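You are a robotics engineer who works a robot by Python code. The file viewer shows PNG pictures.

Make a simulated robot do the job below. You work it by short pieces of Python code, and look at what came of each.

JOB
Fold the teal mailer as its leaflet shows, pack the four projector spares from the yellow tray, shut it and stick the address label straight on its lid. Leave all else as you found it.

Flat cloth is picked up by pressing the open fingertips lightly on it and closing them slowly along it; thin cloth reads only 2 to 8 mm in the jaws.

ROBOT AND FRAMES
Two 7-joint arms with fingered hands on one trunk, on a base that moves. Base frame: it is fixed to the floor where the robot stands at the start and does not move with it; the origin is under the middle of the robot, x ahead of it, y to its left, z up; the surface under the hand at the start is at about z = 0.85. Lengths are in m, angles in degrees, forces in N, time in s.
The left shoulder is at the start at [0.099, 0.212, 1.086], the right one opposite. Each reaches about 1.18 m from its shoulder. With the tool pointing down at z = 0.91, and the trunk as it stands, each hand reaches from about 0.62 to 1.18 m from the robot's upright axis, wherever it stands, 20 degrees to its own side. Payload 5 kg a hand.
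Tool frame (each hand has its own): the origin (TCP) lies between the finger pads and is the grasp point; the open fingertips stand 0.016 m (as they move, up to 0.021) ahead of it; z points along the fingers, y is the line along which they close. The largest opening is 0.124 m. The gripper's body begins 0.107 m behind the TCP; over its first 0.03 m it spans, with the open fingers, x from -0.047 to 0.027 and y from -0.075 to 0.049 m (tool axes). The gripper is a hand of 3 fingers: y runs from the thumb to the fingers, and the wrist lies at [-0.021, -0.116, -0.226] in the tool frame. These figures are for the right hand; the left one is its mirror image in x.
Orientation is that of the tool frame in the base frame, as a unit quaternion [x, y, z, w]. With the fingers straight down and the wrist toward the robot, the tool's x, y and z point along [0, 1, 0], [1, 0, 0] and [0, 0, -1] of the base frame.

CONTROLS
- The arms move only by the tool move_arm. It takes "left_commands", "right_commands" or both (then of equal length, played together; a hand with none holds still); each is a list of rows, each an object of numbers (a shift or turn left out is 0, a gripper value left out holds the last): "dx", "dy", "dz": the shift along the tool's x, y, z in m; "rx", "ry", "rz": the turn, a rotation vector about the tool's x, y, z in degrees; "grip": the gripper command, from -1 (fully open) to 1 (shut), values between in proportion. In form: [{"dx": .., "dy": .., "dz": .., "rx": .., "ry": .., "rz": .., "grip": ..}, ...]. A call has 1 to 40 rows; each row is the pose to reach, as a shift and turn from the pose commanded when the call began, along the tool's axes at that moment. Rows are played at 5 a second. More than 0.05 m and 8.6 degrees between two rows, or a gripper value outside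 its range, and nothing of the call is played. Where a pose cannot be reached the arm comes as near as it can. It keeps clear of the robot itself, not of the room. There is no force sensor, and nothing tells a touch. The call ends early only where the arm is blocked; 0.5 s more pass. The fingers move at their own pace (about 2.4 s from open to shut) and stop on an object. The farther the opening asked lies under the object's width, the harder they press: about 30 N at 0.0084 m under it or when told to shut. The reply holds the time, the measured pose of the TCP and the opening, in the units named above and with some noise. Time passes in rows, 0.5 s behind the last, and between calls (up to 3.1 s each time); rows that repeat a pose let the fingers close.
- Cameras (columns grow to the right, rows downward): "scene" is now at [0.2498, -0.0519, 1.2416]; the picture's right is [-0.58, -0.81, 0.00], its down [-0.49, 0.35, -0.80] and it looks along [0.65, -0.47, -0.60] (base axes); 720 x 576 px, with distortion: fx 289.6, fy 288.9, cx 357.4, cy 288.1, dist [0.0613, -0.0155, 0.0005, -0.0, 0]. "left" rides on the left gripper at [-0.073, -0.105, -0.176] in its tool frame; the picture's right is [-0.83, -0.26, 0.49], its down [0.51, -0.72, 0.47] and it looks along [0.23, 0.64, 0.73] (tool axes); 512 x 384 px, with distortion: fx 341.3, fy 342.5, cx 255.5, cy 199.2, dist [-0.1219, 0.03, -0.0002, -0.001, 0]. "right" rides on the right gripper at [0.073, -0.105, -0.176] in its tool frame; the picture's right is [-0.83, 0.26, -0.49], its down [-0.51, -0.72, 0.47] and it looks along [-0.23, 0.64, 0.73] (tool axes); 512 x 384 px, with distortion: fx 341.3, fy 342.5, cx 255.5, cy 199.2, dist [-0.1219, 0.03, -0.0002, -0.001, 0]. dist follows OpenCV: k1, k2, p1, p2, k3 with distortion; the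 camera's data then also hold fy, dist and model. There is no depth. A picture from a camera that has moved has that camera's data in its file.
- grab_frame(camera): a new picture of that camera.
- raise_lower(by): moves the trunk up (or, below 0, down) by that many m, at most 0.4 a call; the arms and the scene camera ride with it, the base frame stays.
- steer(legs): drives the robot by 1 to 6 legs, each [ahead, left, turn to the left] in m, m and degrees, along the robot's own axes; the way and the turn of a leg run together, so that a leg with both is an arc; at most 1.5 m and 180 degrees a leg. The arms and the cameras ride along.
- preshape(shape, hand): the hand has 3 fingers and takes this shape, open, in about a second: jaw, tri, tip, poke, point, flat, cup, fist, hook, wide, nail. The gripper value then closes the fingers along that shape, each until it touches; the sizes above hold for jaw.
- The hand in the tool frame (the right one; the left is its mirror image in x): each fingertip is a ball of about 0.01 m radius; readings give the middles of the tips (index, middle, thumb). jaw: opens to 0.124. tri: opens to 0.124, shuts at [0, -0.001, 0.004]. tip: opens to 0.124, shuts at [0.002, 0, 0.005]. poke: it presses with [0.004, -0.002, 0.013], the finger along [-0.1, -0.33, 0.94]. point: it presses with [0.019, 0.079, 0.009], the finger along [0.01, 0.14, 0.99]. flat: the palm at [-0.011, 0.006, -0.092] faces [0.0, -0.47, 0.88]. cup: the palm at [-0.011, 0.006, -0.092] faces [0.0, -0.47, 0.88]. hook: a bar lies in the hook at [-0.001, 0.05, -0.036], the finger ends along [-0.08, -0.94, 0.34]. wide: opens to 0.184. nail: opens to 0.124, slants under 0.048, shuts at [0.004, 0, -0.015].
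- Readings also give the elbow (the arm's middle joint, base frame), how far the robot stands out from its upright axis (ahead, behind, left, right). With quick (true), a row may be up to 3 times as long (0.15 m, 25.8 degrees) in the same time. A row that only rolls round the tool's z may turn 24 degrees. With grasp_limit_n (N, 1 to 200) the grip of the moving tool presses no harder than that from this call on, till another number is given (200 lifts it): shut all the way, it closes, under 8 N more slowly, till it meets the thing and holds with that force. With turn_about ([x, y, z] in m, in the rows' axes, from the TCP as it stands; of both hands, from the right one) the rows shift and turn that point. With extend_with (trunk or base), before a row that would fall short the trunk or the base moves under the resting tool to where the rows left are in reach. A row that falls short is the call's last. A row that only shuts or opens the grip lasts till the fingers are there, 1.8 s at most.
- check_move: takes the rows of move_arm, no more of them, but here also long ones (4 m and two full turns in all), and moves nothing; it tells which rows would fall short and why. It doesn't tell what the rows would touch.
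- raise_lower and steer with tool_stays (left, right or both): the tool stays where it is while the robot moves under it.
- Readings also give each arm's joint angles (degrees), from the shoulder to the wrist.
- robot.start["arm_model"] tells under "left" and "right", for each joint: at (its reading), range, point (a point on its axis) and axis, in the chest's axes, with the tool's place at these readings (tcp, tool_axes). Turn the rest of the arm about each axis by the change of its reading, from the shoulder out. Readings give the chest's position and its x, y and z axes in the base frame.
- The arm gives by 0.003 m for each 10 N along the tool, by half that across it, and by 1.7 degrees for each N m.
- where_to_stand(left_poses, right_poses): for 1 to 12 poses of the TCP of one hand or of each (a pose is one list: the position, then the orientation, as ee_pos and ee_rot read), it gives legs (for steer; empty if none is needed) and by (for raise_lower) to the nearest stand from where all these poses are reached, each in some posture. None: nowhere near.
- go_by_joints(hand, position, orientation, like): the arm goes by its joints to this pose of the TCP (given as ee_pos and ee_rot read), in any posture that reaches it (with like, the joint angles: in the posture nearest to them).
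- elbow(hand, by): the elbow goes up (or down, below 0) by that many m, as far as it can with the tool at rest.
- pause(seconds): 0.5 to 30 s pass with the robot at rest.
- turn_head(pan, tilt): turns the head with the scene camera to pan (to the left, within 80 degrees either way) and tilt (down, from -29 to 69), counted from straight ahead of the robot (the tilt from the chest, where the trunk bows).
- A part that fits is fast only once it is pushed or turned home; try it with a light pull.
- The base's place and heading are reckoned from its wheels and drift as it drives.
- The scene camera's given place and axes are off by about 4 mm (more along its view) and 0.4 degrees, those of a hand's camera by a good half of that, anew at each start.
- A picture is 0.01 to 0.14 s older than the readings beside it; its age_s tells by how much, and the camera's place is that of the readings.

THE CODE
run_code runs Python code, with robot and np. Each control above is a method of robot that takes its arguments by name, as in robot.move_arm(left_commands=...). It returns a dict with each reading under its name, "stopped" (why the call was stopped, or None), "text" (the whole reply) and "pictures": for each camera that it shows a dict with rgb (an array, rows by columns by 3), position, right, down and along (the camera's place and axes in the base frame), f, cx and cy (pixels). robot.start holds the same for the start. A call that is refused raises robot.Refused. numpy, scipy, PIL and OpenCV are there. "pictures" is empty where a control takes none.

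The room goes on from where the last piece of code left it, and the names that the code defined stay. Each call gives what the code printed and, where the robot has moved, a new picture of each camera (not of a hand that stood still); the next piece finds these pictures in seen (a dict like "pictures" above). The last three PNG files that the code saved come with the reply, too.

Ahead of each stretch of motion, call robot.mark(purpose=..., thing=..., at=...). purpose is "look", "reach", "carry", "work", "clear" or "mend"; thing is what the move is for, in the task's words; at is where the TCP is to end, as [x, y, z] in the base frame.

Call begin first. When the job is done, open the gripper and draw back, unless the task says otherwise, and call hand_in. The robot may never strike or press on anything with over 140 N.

Request:
begin()

```text
The code runs in /workdir/runs/start0.
t: 0.0
left_ee_pos: [0.8314, -0.0194, 1.0666]
left_ee_rot: [0.708, 0.707, -0.001, 0.0]
left_width: 0.1238
left_shape: jaw
left_fingertips: [[-0.0095, 0.0707, 0.0045], [0.0157, 0.0707, 0.0049], [-0.0002, -0.0714, 0.0013]]
left_joint angles: [109.4, 9.7, -38.3, 93.4, 31.5, -115.2, 43.2]
left_elbow: [0.5606, 0.27, 0.9741]
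right_ee_pos: [0.5097, -0.6307, 1.0702]
right_ee_rot: [0.707, 0.707, -0.001, 0.0]
right_width: 0.1236
right_shape: jaw
right_fingertips: [[0.0084, 0.0712, 0.004], [-0.0158, 0.072, 0.0048], [0.0005, -0.0718, 0.0025]]
right_joint angles: [52.7, 146.7, -41.7, 112.7, -17.2, 30.8, 144.0]
right_elbow: [0.0178, -0.4942, 1.4652]
trunk travel left (down, up): [-0.275, 0.288]
robot x, y, heading: [-0.0005, -0.0001, 0.1]
stands out: [0.928, 0.297, 0.356, 0.728]
chest position: [0.0819, -0.0011, 1.0984]
chest axes: [[0.8074, 0.0, -0.59], [0.0, 1.0, 0.0], [0.59, 0.0, 0.8074]]
head pan, tilt: [-35.8, 37.0]
at 0 s; pictures: scene, right, left
```

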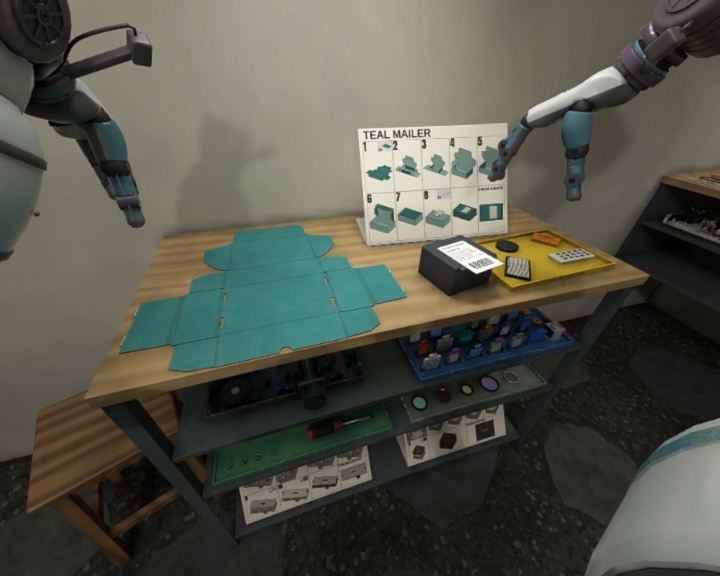

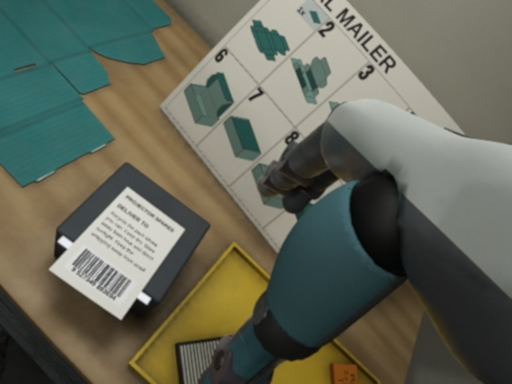

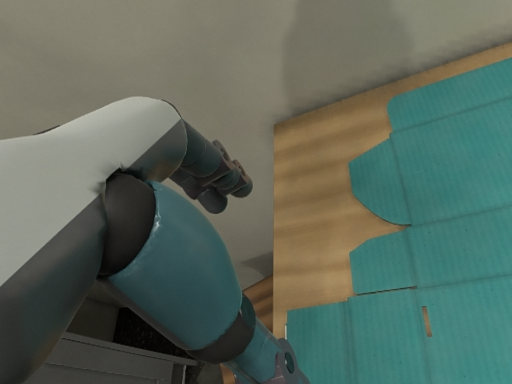

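```python
import numpy as np, cv2, json
from PIL import Image
s=robot.start
print(s.keys())
for k,v in s.items():
    if k not in('pictures','text'): print(k,v)
for c,p in s['pictures'].items():
    print(c,{k:v for k,v in p.items() if k!='rgb'})
im=Image.fromarray(s['pictures']['scene']['rgb'])
im.crop((350,115,520,255)).resize((1360,1120),Image.LANCZOS).save('a.png')
im.crop((100,210,420,390)).resize((1600,900),Image.LANCZOS).save('b.png')
im.crop((400,215,640,310)).resize((1680,665),Image.LANCZOS).save('c.png')
```

```text
dict_keys(['stopped', 'text', 't', 'left_ee_pos', 'left_ee_rot', 'left_width', 'left_shape', 'left_fingertips', 'left_joint angles', 'left_elbow', 'right_ee_pos', 'right_ee_rot', 'right_width', 'right_shape', 'right_fingertips', 'right_joint angles', 'right_elbow', 'trunk travel left (down, up)', 'robot x, y, heading', 'stands out', 'chest position', 'chest axes', 'head pan, tilt', 'pictures', 'arm_model'])
stopped None
t 0.0
left_ee_pos [0.8314, -0.0194, 1.0666]
left_ee_rot [0.708, 0.707, -0.001, 0.0]
left_width 0.1238
left_shape jaw
left_fingertips [[-0.0095, 0.0707, 0.0045], [0.0157, 0.0707, 0.0049], [-0.0002, -0.0714, 0.0013]]
left_joint angles [109.4, 9.7, -38.3, 93.4, 31.5, -115.2, 43.2]
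left_elbow [0.5606, 0.27, 0.9741]
right_ee_pos [0.5097, -0.6307, 1.0702]
right_ee_rot [0.707, 0.707, -0.001, 0.0]
right_width 0.1236
right_shape jaw
right_fingertips [[0.0084, 0.0712, 0.004], [-0.0158, 0.072, 0.0048], [0.0005, -0.0718, 0.0025]]
right_joint angles [52.7, 146.7, -41.7, 112.7, -17.2, 30.8, 144.0]
right_elbow [0.0178, -0.4942, 1.4652]
trunk travel left (down, up) [-0.275, 0.288]
robot x, y, heading [-0.0005, -0.0001, 0.1]
stands out [0.928, 0.297, 0.356, 0.728]
chest position [0.0819, -0.0011, 1.0984]
chest axes [[0.8074, 0.0, -0.59], [0.0, 1.0, 0.0], [0.59, 0.0, 0.8074]]
head pan, tilt [-35.8, 37.0]
arm_model {'left': {'at': [109.35, 9.74, -38.31, 93.38, 31.52, -115.17, 43.23], 'range': [[-66.0, 170.0], [-23.0, 147.0], [-147.0, 147.0], [2.0, 144.0], [-164.0, 164.0], [-115.0, 115.0], [-172.0, 172.0]], 'point': [[0.02, 0.1279, 0.0], [0.02, 0.2117, 0.0], [0.1534, 0.236, 0.0469], [0.4591, 0.2707, 0.1841], [0.4616, 0.1879, 0.3041], [0.3969, 0.0018, 0.5306], [0.4495, 0.0018, 0.5147]], 'axis': [[0.0, -1.0, 0.0], [-0.3314, 0.0, 0.9435], [-0.9299, -0.1692, -0.3266], [0.3307, -0.7734, -0.5408], [0.2156, 0.6198, -0.7545], [-0.1985, -0.7288, -0.6554], [-0.957, -0.0002, 0.29]], 'slides': [False, False, False, False, False, False, False], 'tcp': [0.6234, -0.0195, 0.4168], 'tool_axes': [[-0.0002, 1.0, -0.0002], [0.8076, 0.0003, 0.5898], [0.5898, 0.0, -0.8076]]}, 'right': {'at': [52.65, 146.68, -41.65, 112.7, -17.16, 30.79, 144.02], 'range': [[-66.0, 170.0], [-23.0, 147.0], [-147.0, 147.0], [2.0, 144.0], [-164.0, 164.0], [-115.0, 115.0], [-172.0, 172.0]], 'point': [[0.02, -0.128, 0.0], [0.02, -0.2117, 0.0], [-0.0753, -0.2906, 0.0727], [-0.2711, -0.4945, 0.2559], [-0.1496, -0.5628, 0.2987], [0.1333, -0.653, 0.3432], [0.186, -0.653, 0.3273]], 'axis': [[0.0, -1.0, 0.0], [-0.6067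, 0.0, -0.795], [-0.6643, -0.5494, 0.5069], [0.0768, 0.6244, 0.7774], [0.9423, -0.3003, 0.148], [0.1695, 0.8093, 0.5624], [0.9573, 0.0004, -0.2892]], 'slides': [False, False, False, False, False, False, False], 'tcp': [0.3599, -0.6316, 0.2296], 'tool_axes': [[-0.0004, 1.0, 0.0001], [0.8071, 0.0003, 0.5905], [0.5905, 0.0003, -0.8071]]}}
scene {'position': array([ 0.2498, -0.0519,  1.2416]), 'right': array([-0.585 , -0.8111,  0.    ]), 'down': array([-0.4886,  0.3524, -0.7982]), 'along': array([ 0.6474, -0.4669, -0.6024]), 'f': 289.6, 'cx': 357.4, 'cy': 288.1, 'fy': 288.9, 'dist': array([ 0.0613, -0.0155,  0.0005, -0.    ,  0.    ]), 'model': 'radial', 'age_s': 0.084}
right {'position': array([ 0.4035, -0.5598,  1.2462]), 'right': array([ 0.2621, -0.8305,  0.4915]), 'down': array([-0.7217, -0.5069, -0.4715]), 'along': array([ 0.6406, -0.231 , -0.7323]), 'f': 341.3, 'cx': 255.5, 'cy': 199.2, 'fy': 342.5, 'dist': array([-0.1219,  0.03  , -0.0002, -0.001 ,  0.    ]), 'model': 'radial', 'age_s': 0.063}
left {'position': array([ 0.7282, -0.0919,  1.2432]), 'right': array([-0.261 , -0.8298, -0.4932]), 'down': array([-0.7217,  0.5071, -0.4712]), 'along': array([ 0.6411,  0.2329, -0.7313]), 'f': 341.3, 'cx': 255.5, 'cy': 199.2, 'fy': 342.5, 'dist': array([-0.1219,  0.03  , -0.0002, -0.001 ,  0.    ]), 'model': 'radial', 'age_s': 0.087}
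at 0 s; pictures: a.png, b.png, c.png
```

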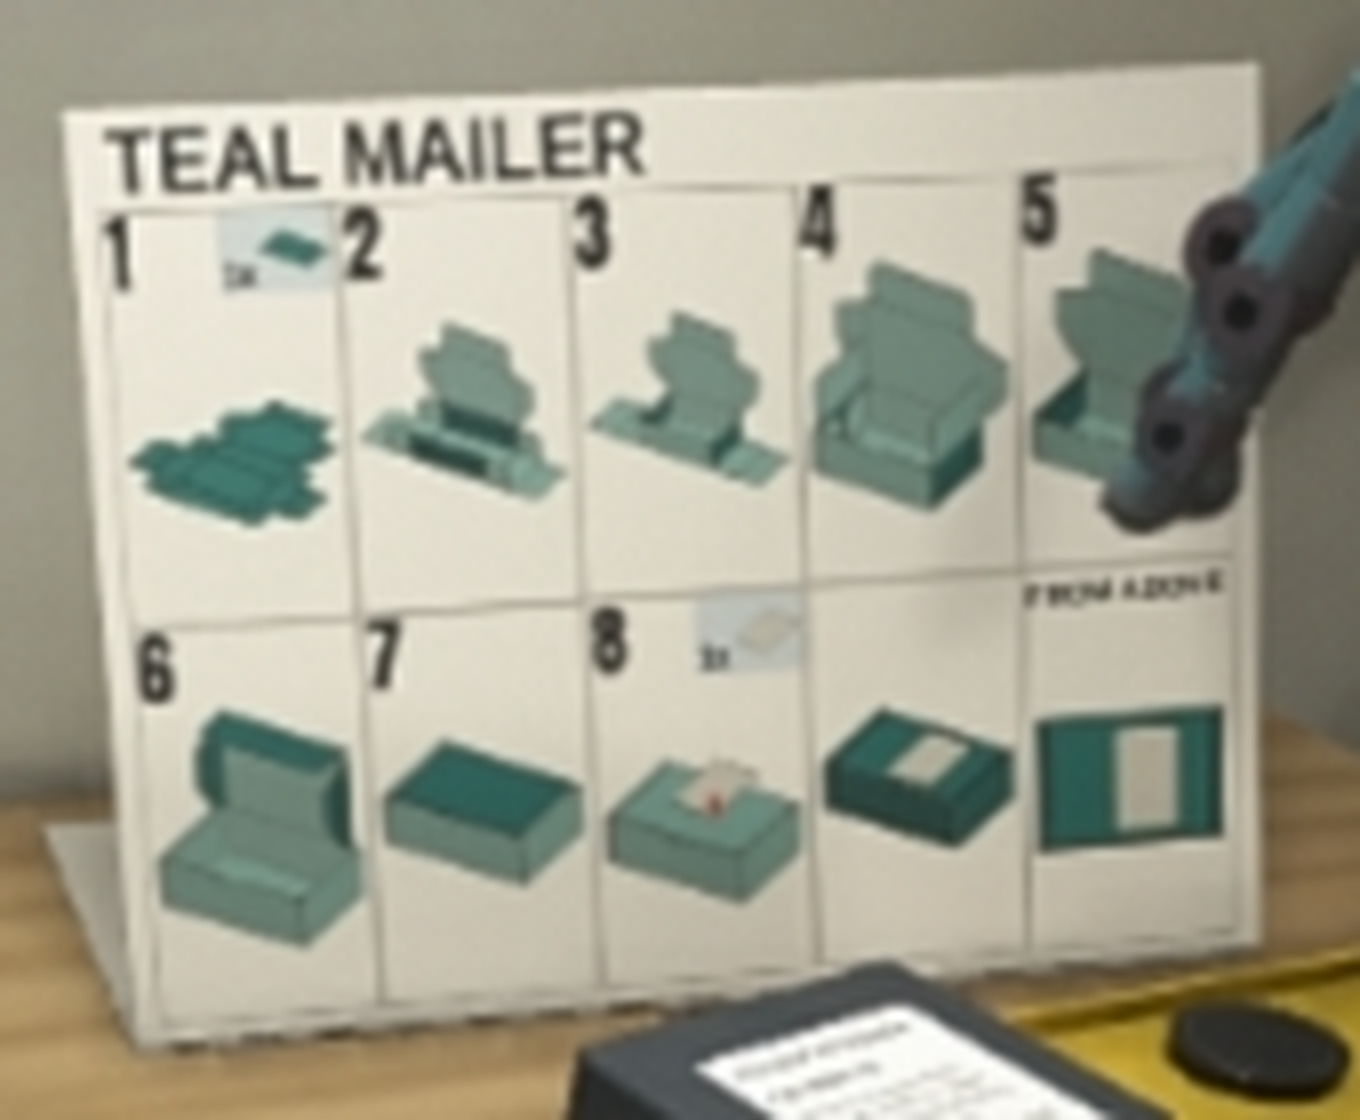

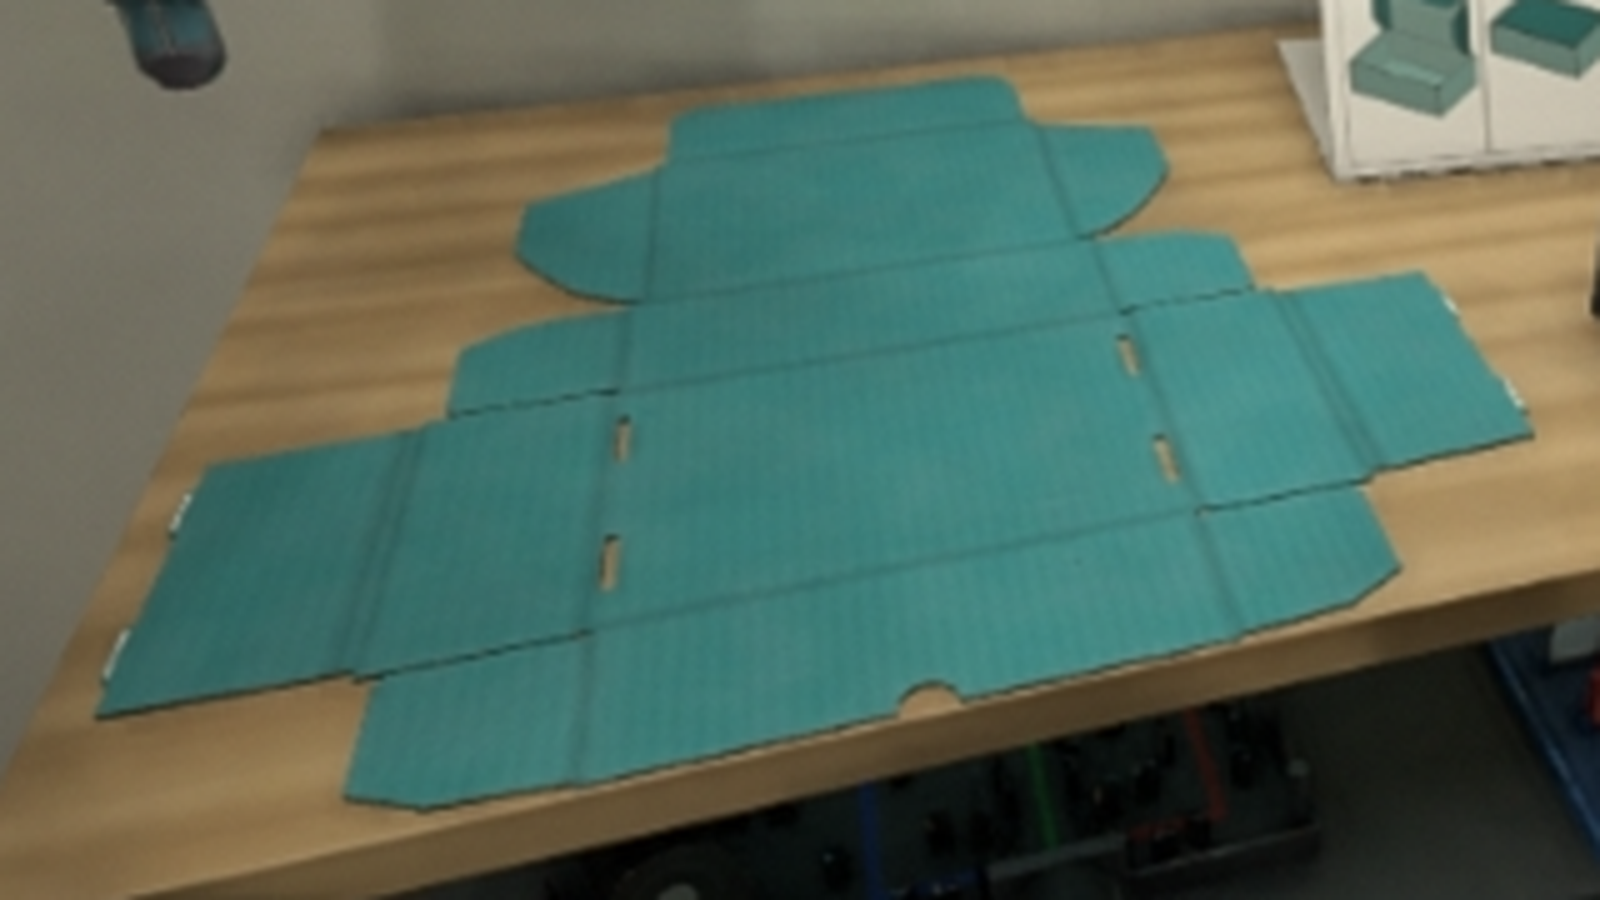

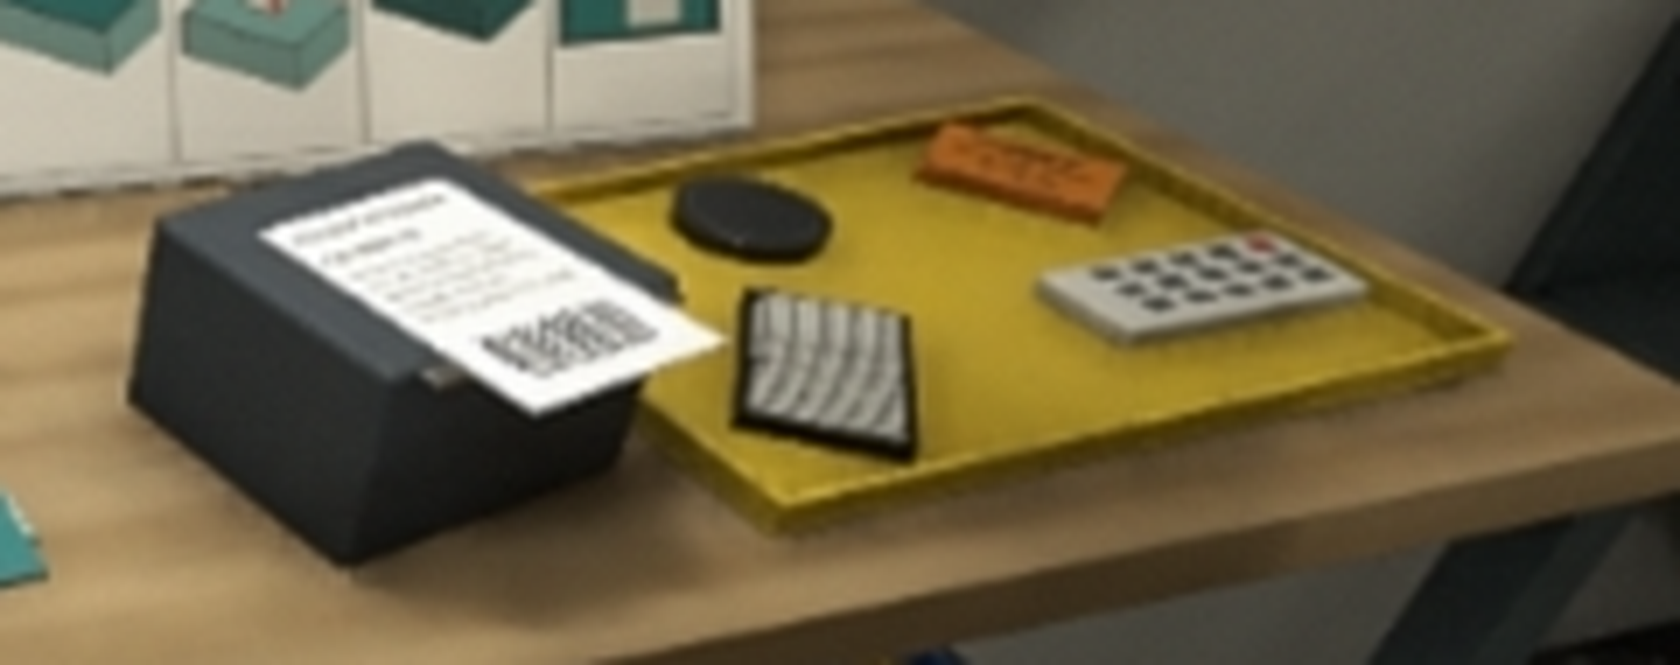

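```python
from scipy.spatial.transform import Rotation as Rot
from PIL import ImageDraw
def Kof(p): return np.array([[p['f'],0,p['cx']],[0,p.get('fy',p['f']),p['cy']],[0,0,1.]])
def Rof(p): return np.array([p['right'],p['down'],p['along']])
def proj(p,P):
    P=np.atleast_2d(np.array(P,float))
    c=(P-p['position'])@Rof(p).T
    x=c[:,0]/c[:,2]; y=c[:,1]/c[:,2]
    k1,k2,p1,p2,k3=p['dist']
    r2=x*x+y*y
    f=1+k1*r2+k2*r2**2+k3*r2**3
    xd=x*f+2*p1*x*y+p2*(r2+2*x*x); yd=y*f+p1*(r2+2*y*y)+2*p2*x*y
    uv=np.stack([xd*p['f']+p['cx'],yd*p['fy']+p['cy']],1)
    uv[(c[:,2]<=0)|(r2>3.2)]=-1000
    return uv
def ray(p,u,v):
    n=cv2.undistortPointsIter(np.array([[[u,v]]],float),Kof(p),np.array(p['dist']),None,None,(3,100,1e-9))[0,0]
    d=Rof(p).T@np.array([n[0],n[1],1.]); return d/np.linalg.norm(d)
def onz(p,u,v,z=0.85):
    d=ray(p,u,v); t=(z-p['position'][2])/d[2]; return p['position']+t*d
def tri(obs):
    A=np.zeros((3,3));b=np.zeros(3)
    for p,u,v in obs:
        d=ray(p,u,v);M=np.eye(3)-np.outer(d,d);A+=M;b+=M@p['position']
    X=np.linalg.solve(A,b)
    return X,[np.round(proj(p,X)[0]-[u,v],1).tolist() for p,u,v in obs]
def plane_view(p,O,U,V,w,h,res):
    # picture of plane: pixel (i,j) = O+U*i*res+V*j*res
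    ii,jj=np.meshgrid(np.arange(w),np.arange(h))
    P=np.array(O)+ii.reshape(-1,1)*res*np.array(U)+jj.reshape(-1,1)*res*np.array(V)
    uv=proj(p,P).astype(np.float32)
    return cv2.remap(p['rgb'],uv[:,0].reshape(h,w),uv[:,1].reshape(h,w),cv2.INTER_CUBIC)
def top(p,x0,x1,y0,y1,z=0.85,res=0.001,grid=0.05,name=None):
    w=int((y1-y0)/res);h=int((x1-x0)/res)
    im=Image.fromarray(plane_view(p,[x1,y1,z],[0,-1,0],[-1,0,0],w,h,res))
    d=ImageDraw.Draw(im,'RGBA')
    if grid:
        for x in np.arange(np.ceil(x0/grid)*grid,x1,grid):
            d.line([(0,(x1-x)/res),(w,(x1-x)/res)],fill=(255,255,255,70));d.text((2,(x1-x)/res),f'{x:.2f}',fill=(255,0,0,255))
        for y in np.arange(np.ceil(y0/grid)*grid,y1,grid):
            d.line([((y1-y)/res,0),((y1-y)/res,h)],fill=(255,255,255,70));d.text(((y1-y)/res+2,2),f'{y:.2f}',fill=(255,0,0,255))
    if name: im.save(name)
    return im
def crop(p,box,sc,name):
    im=Image.fromarray(p['rgb']).crop(box); im=im.resize((int(im.width*sc),int(im.height*sc)),Image.LANCZOS); im.save(name); return im
P0=s['pictures']
top(P0['scene'],0.25,1.2,-1.0,0.2,name='a.png')
top(P0['left'],0.5,1.1,-0.6,0.2,name='b.png')
crop(P0['right'],(150,0,480,260),4,'c.png')
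```

```text
at 0 s; pictures: a.png, b.png, c.png
```

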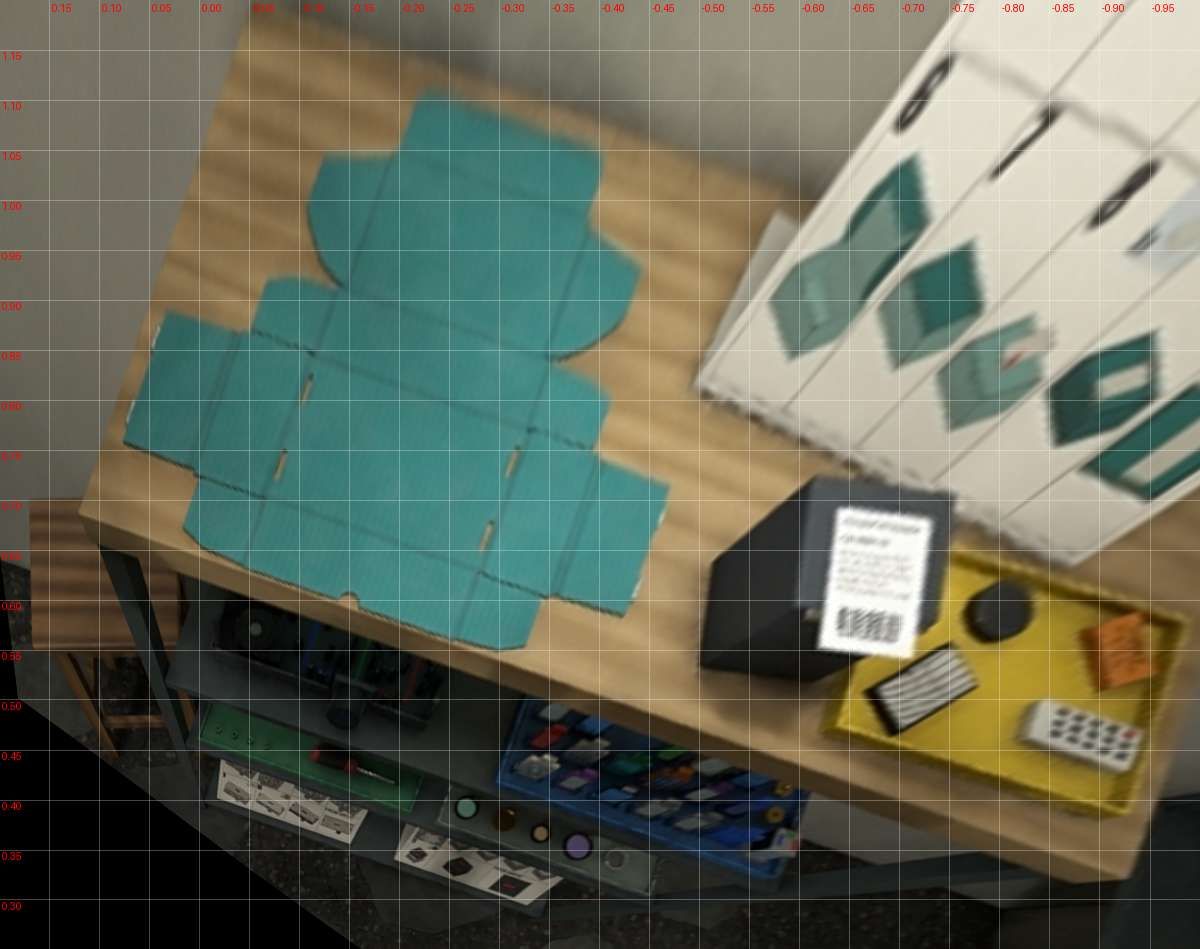

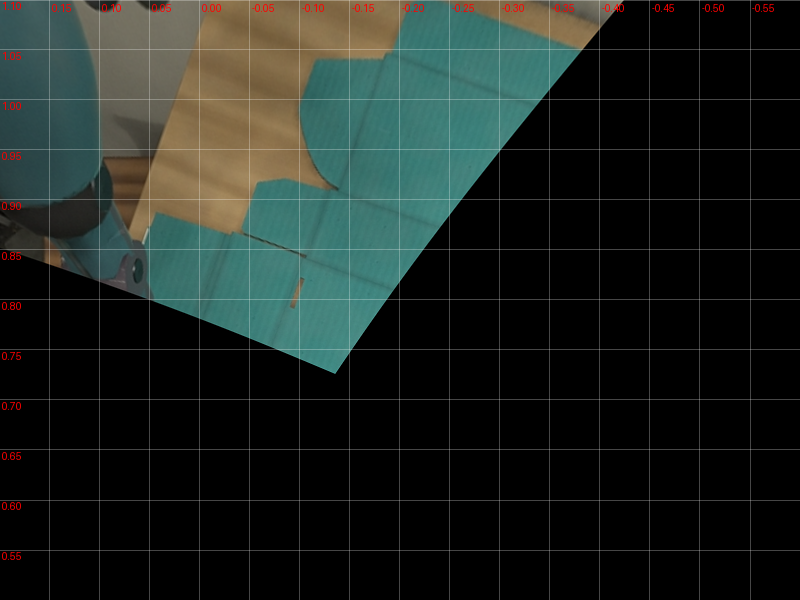

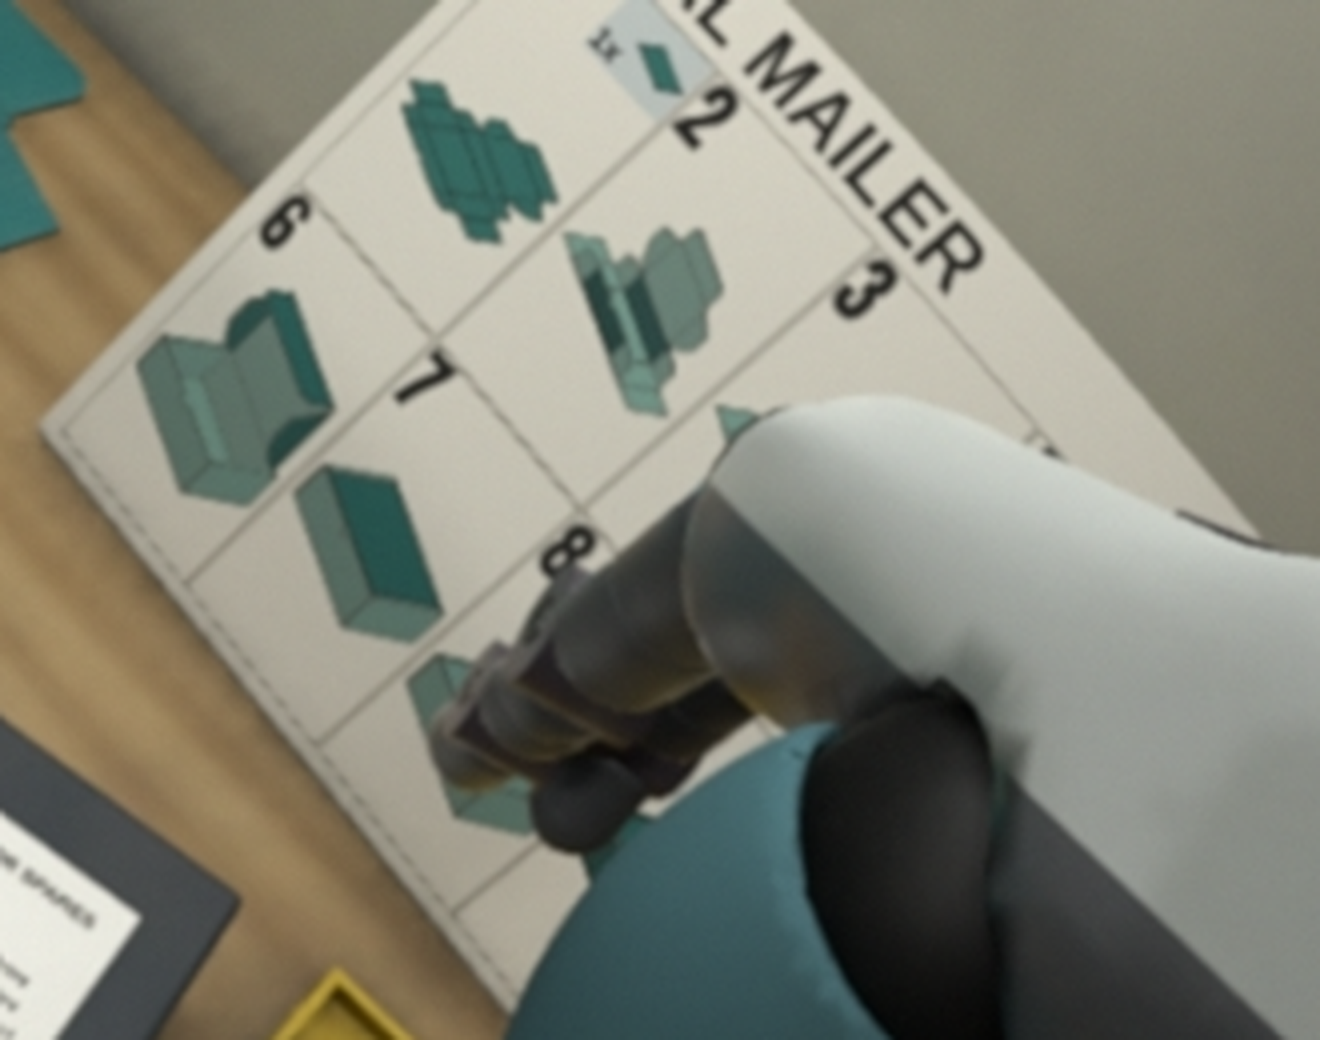

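```python
def avg(cam,n=6):
    ps=[robot.grab_frame(camera=cam) for i in range(n)]
    ps=[(q['pictures'][cam] if 'pictures' in q else q) for q in ps]
    p=dict(ps[0]); p['rgb']=np.mean([q['rgb'].astype(float) for q in ps],0).round().astype(np.uint8)
    for k in ('position','right','down','along'): p[k]=np.mean([q[k] for q in ps],0)
    return p
S0=avg('scene');L0=avg('left');R0=avg('right')
def topf(p,O,ang,a0,a1,b0,b1,z=0.85,res=0.0005,grid=0.05,name=None):
    # frame: a ahead, b left, rotated by ang (deg) about O
    c,sn=np.cos(np.radians(ang)),np.sin(np.radians(ang))
    A=np.array([c,sn,0]);B=np.array([-sn,c,0])
    w=int((b1-b0)/res);h=int((a1-a0)/res)
    im=Image.fromarray(plane_view(p,np.array([O[0],O[1],z])+A*a1+B*b1,-B,-A,w,h,res))
    d=ImageDraw.Draw(im,'RGBA')
    if grid:
        for x in np.arange(np.ceil(a0/grid)*grid,a1,grid):
            d.line([(0,(a1-x)/res),(w,(a1-x)/res)],fill=(255,255,255,50));d.text((2,(a1-x)/res),f'{x:.2f}',fill=(255,0,0,255))
        for y in np.arange(np.ceil(b0/grid)*grid,b1,grid):
            d.line([((b1-y)/res,0),((b1-y)/res,h)],fill=(255,255,255,50));d.text(((b1-y)/res+2,2),f'{y:.2f}',fill=(255,0,0,255))
    if name: im.save(name)
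    return im
O=[0.735,-0.197]
topf(S0,O,-19,-0.2,0.42,-0.35,0.35,name='a.png')
topf(L0,O,-19,-0.2,0.42,-0.35,0.35,name='b.png')
topf(R0,O,-19,-0.2,0.42,-0.75,-0.05,name='c.png')
```

```text
at 0 s; pictures: a.png, b.png, c.png
```

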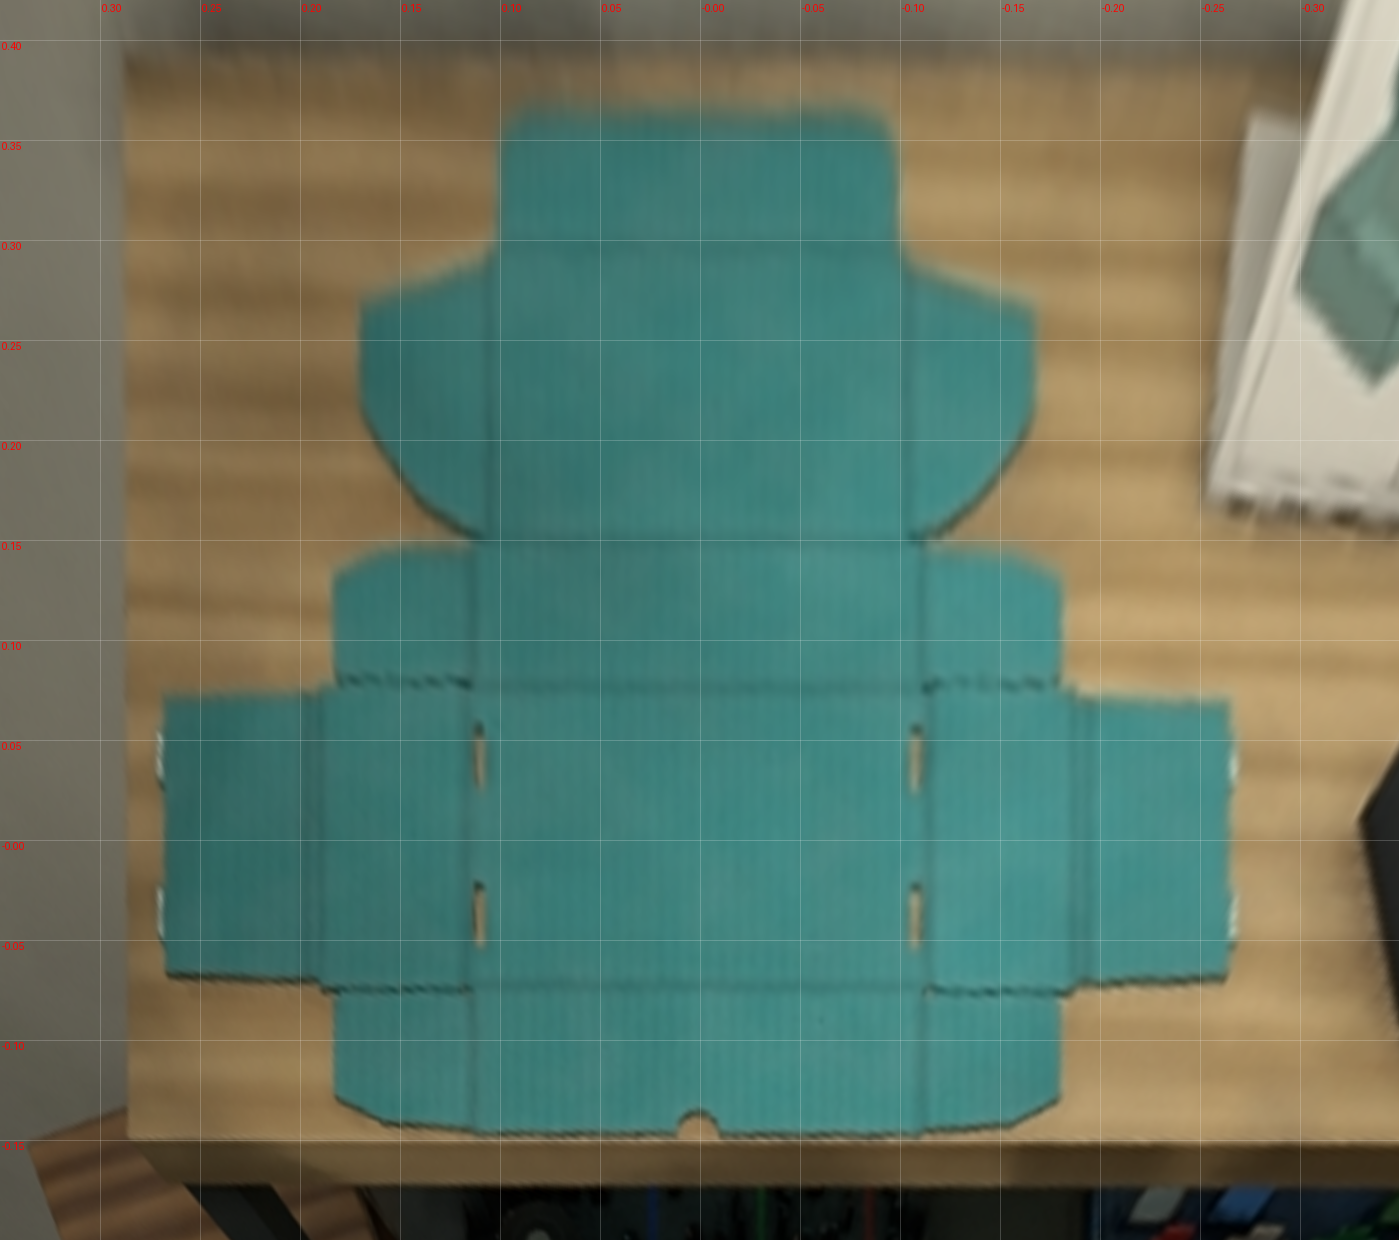

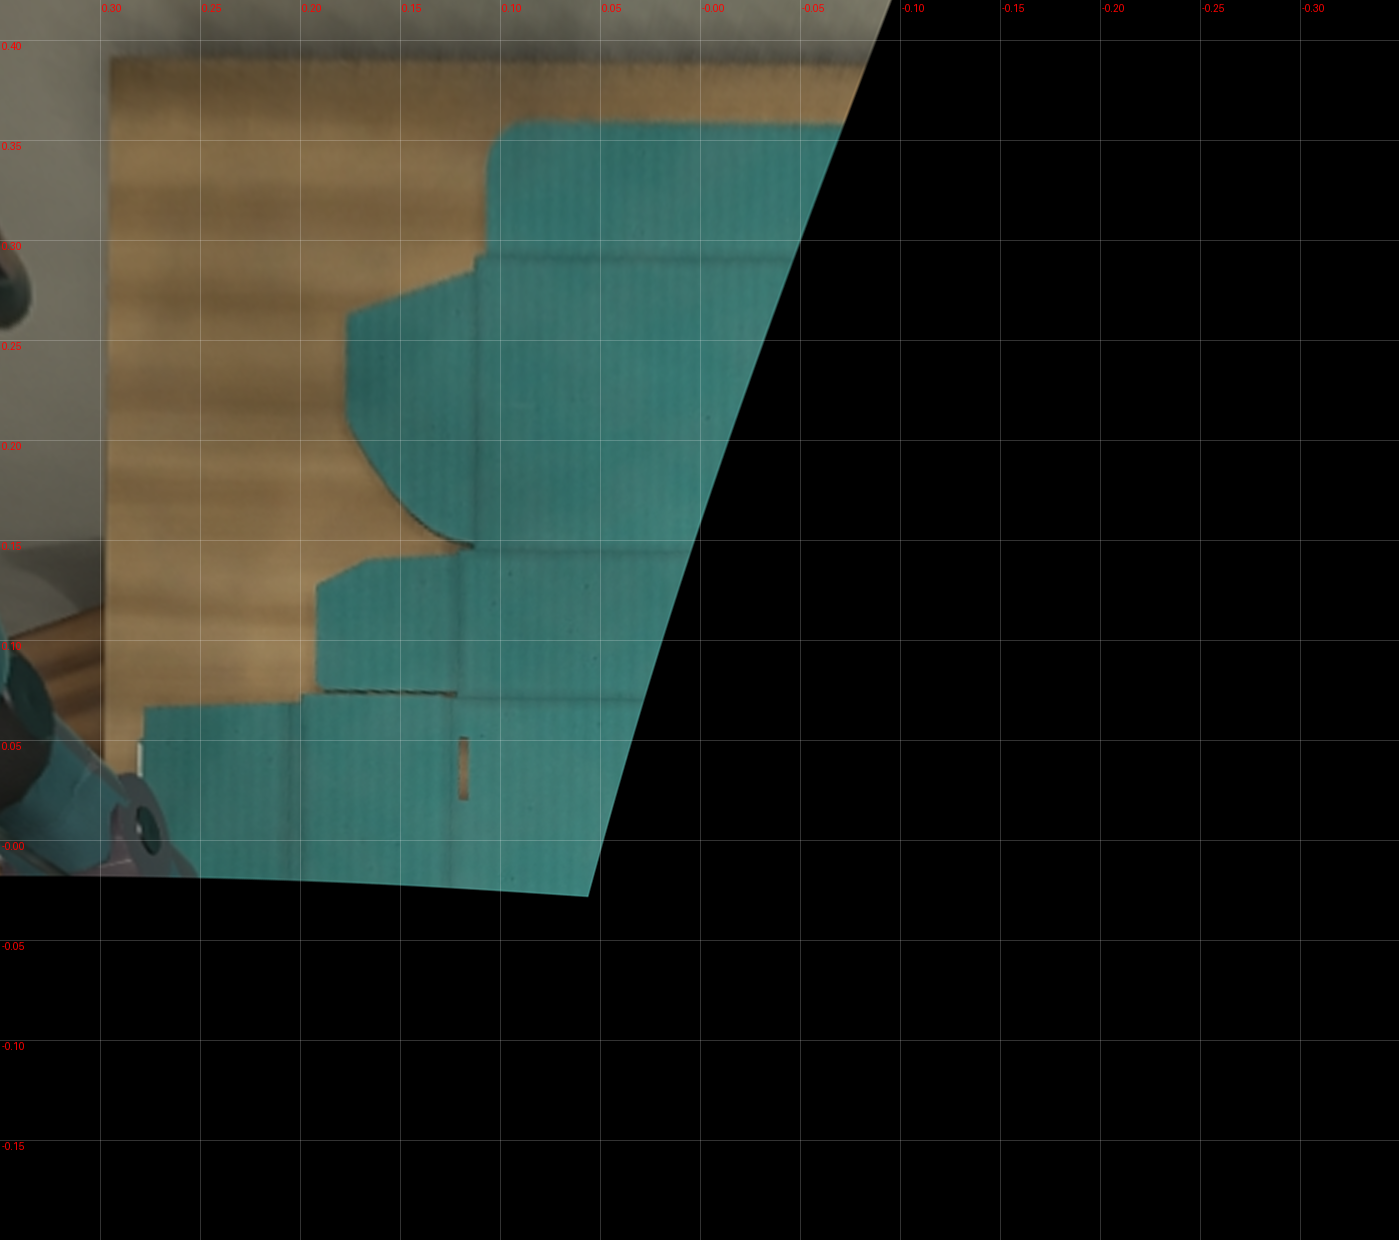

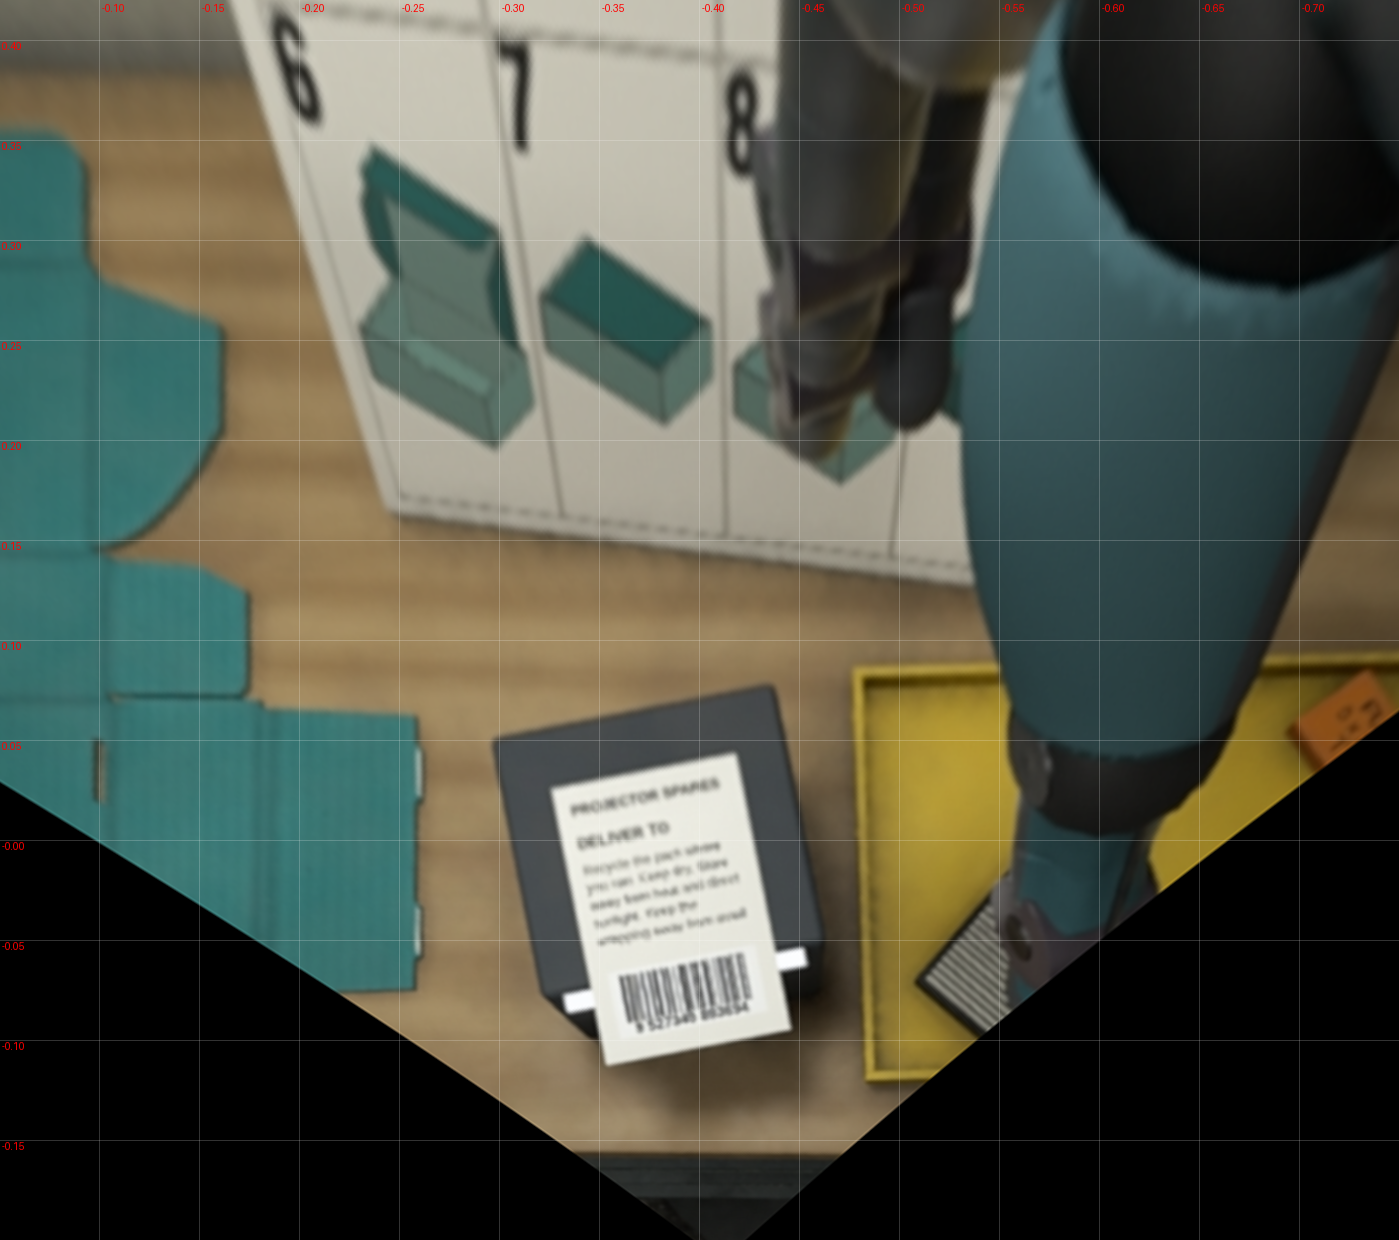

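```python
def Fm(O,ang):
    c,sn=np.cos(np.radians(ang)),np.sin(np.radians(ang))
    return np.array([c,sn,0]),np.array([-sn,c,0])
A_,B_=Fm(O,-19)
def pix2w(i,j,a1,b1,res=0.0005,z=0.85): return np.array([O[0],O[1],z])+A_*(a1-j*res)+B_*(b1-i*res)
def ob(p,i,j,b1):
    u,v=proj(p,pix2w(i,j,0.42,b1))[0]; return (p,u,v)
def tof(X): 
    d=X-np.array([O[0],O[1],0]); return np.round([d@A_,d@B_,X[2]],4)
for nm,o in {
 'slotL':[ob(S0,479,759,.35),ob(L0,463,768,.35)],
 'cornL':[ob(S0,164,696,.35),ob(L0,143,707,.35)],
 'wingL':[ob(S0,360,302,.35),ob(L0,346,315,.35)],
 'slotR':[ob(S0,916,759,.35),ob(R0,99,770,-.05)],
 'cornR':[ob(S0,1230,702,.35),ob(R0,417,716,-.05)],
 'cornR2':[ob(S0,1227,978,.35),ob(R0,416,990,-.05)],
 'wingR':[ob(S0,1035,307,.35),ob(R0,224,325,-.05)],
 }.items():
    X,e=tri(o);print(nm,tof(X),e)
# leaflet homography from scene
src=np.float32([[350+62/8,115+108/8],[350+1260/8,115+62/8],[350+1262/8,115+945/8],[350+138/8,115+1050/8]])
H=cv2.getPerspectiveTransform(np.float32([[0,0],[1500,0],[1500,1100],[0,1100]]),src)
Image.fromarray(cv2.warpPerspective(S0['rgb'],H,(1500,1100),flags=cv2.INTER_LANCZOS4|cv2.WARP_INVERSE_MAP)).save('a.png')
Image.fromarray(R0['rgb']).resize((1536,1152),Image.LANCZOS).rotate(48,expand=False,resample=Image.BICUBIC).save('b.png')
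Image.fromarray(L0['rgb']).resize((1536,1152),Image.LANCZOS).save('c.png')
```

```text
slotL [0.0366 0.1141 0.8521] [[-2.3, 0.6], [4.1, -1.5]]
cornL [0.0656 0.2702 0.8556] [[-3.4, 0.1], [4.2, -1.0]]
wingL [0.2602 0.1721 0.8541] [[-1.8, 0.3], [2.7, -1.3]]
slotR [ 0.0304 -0.1063  0.8574] [[-0.1, -0.1], [-0.1, 0.1]]
cornR [ 0.0585 -0.261   0.8564] [[0.2, 0.2], [0.1, -0.5]]
cornR2 [-0.0761 -0.2602  0.8556] [[0.2, 0.2], [0.2, -0.6]]
wingR [ 0.2521 -0.1653  0.8561] [[0.2, 0.4], [0.2, -0.7]]
at 0 s; pictures: a.png, b.png, c.png
```

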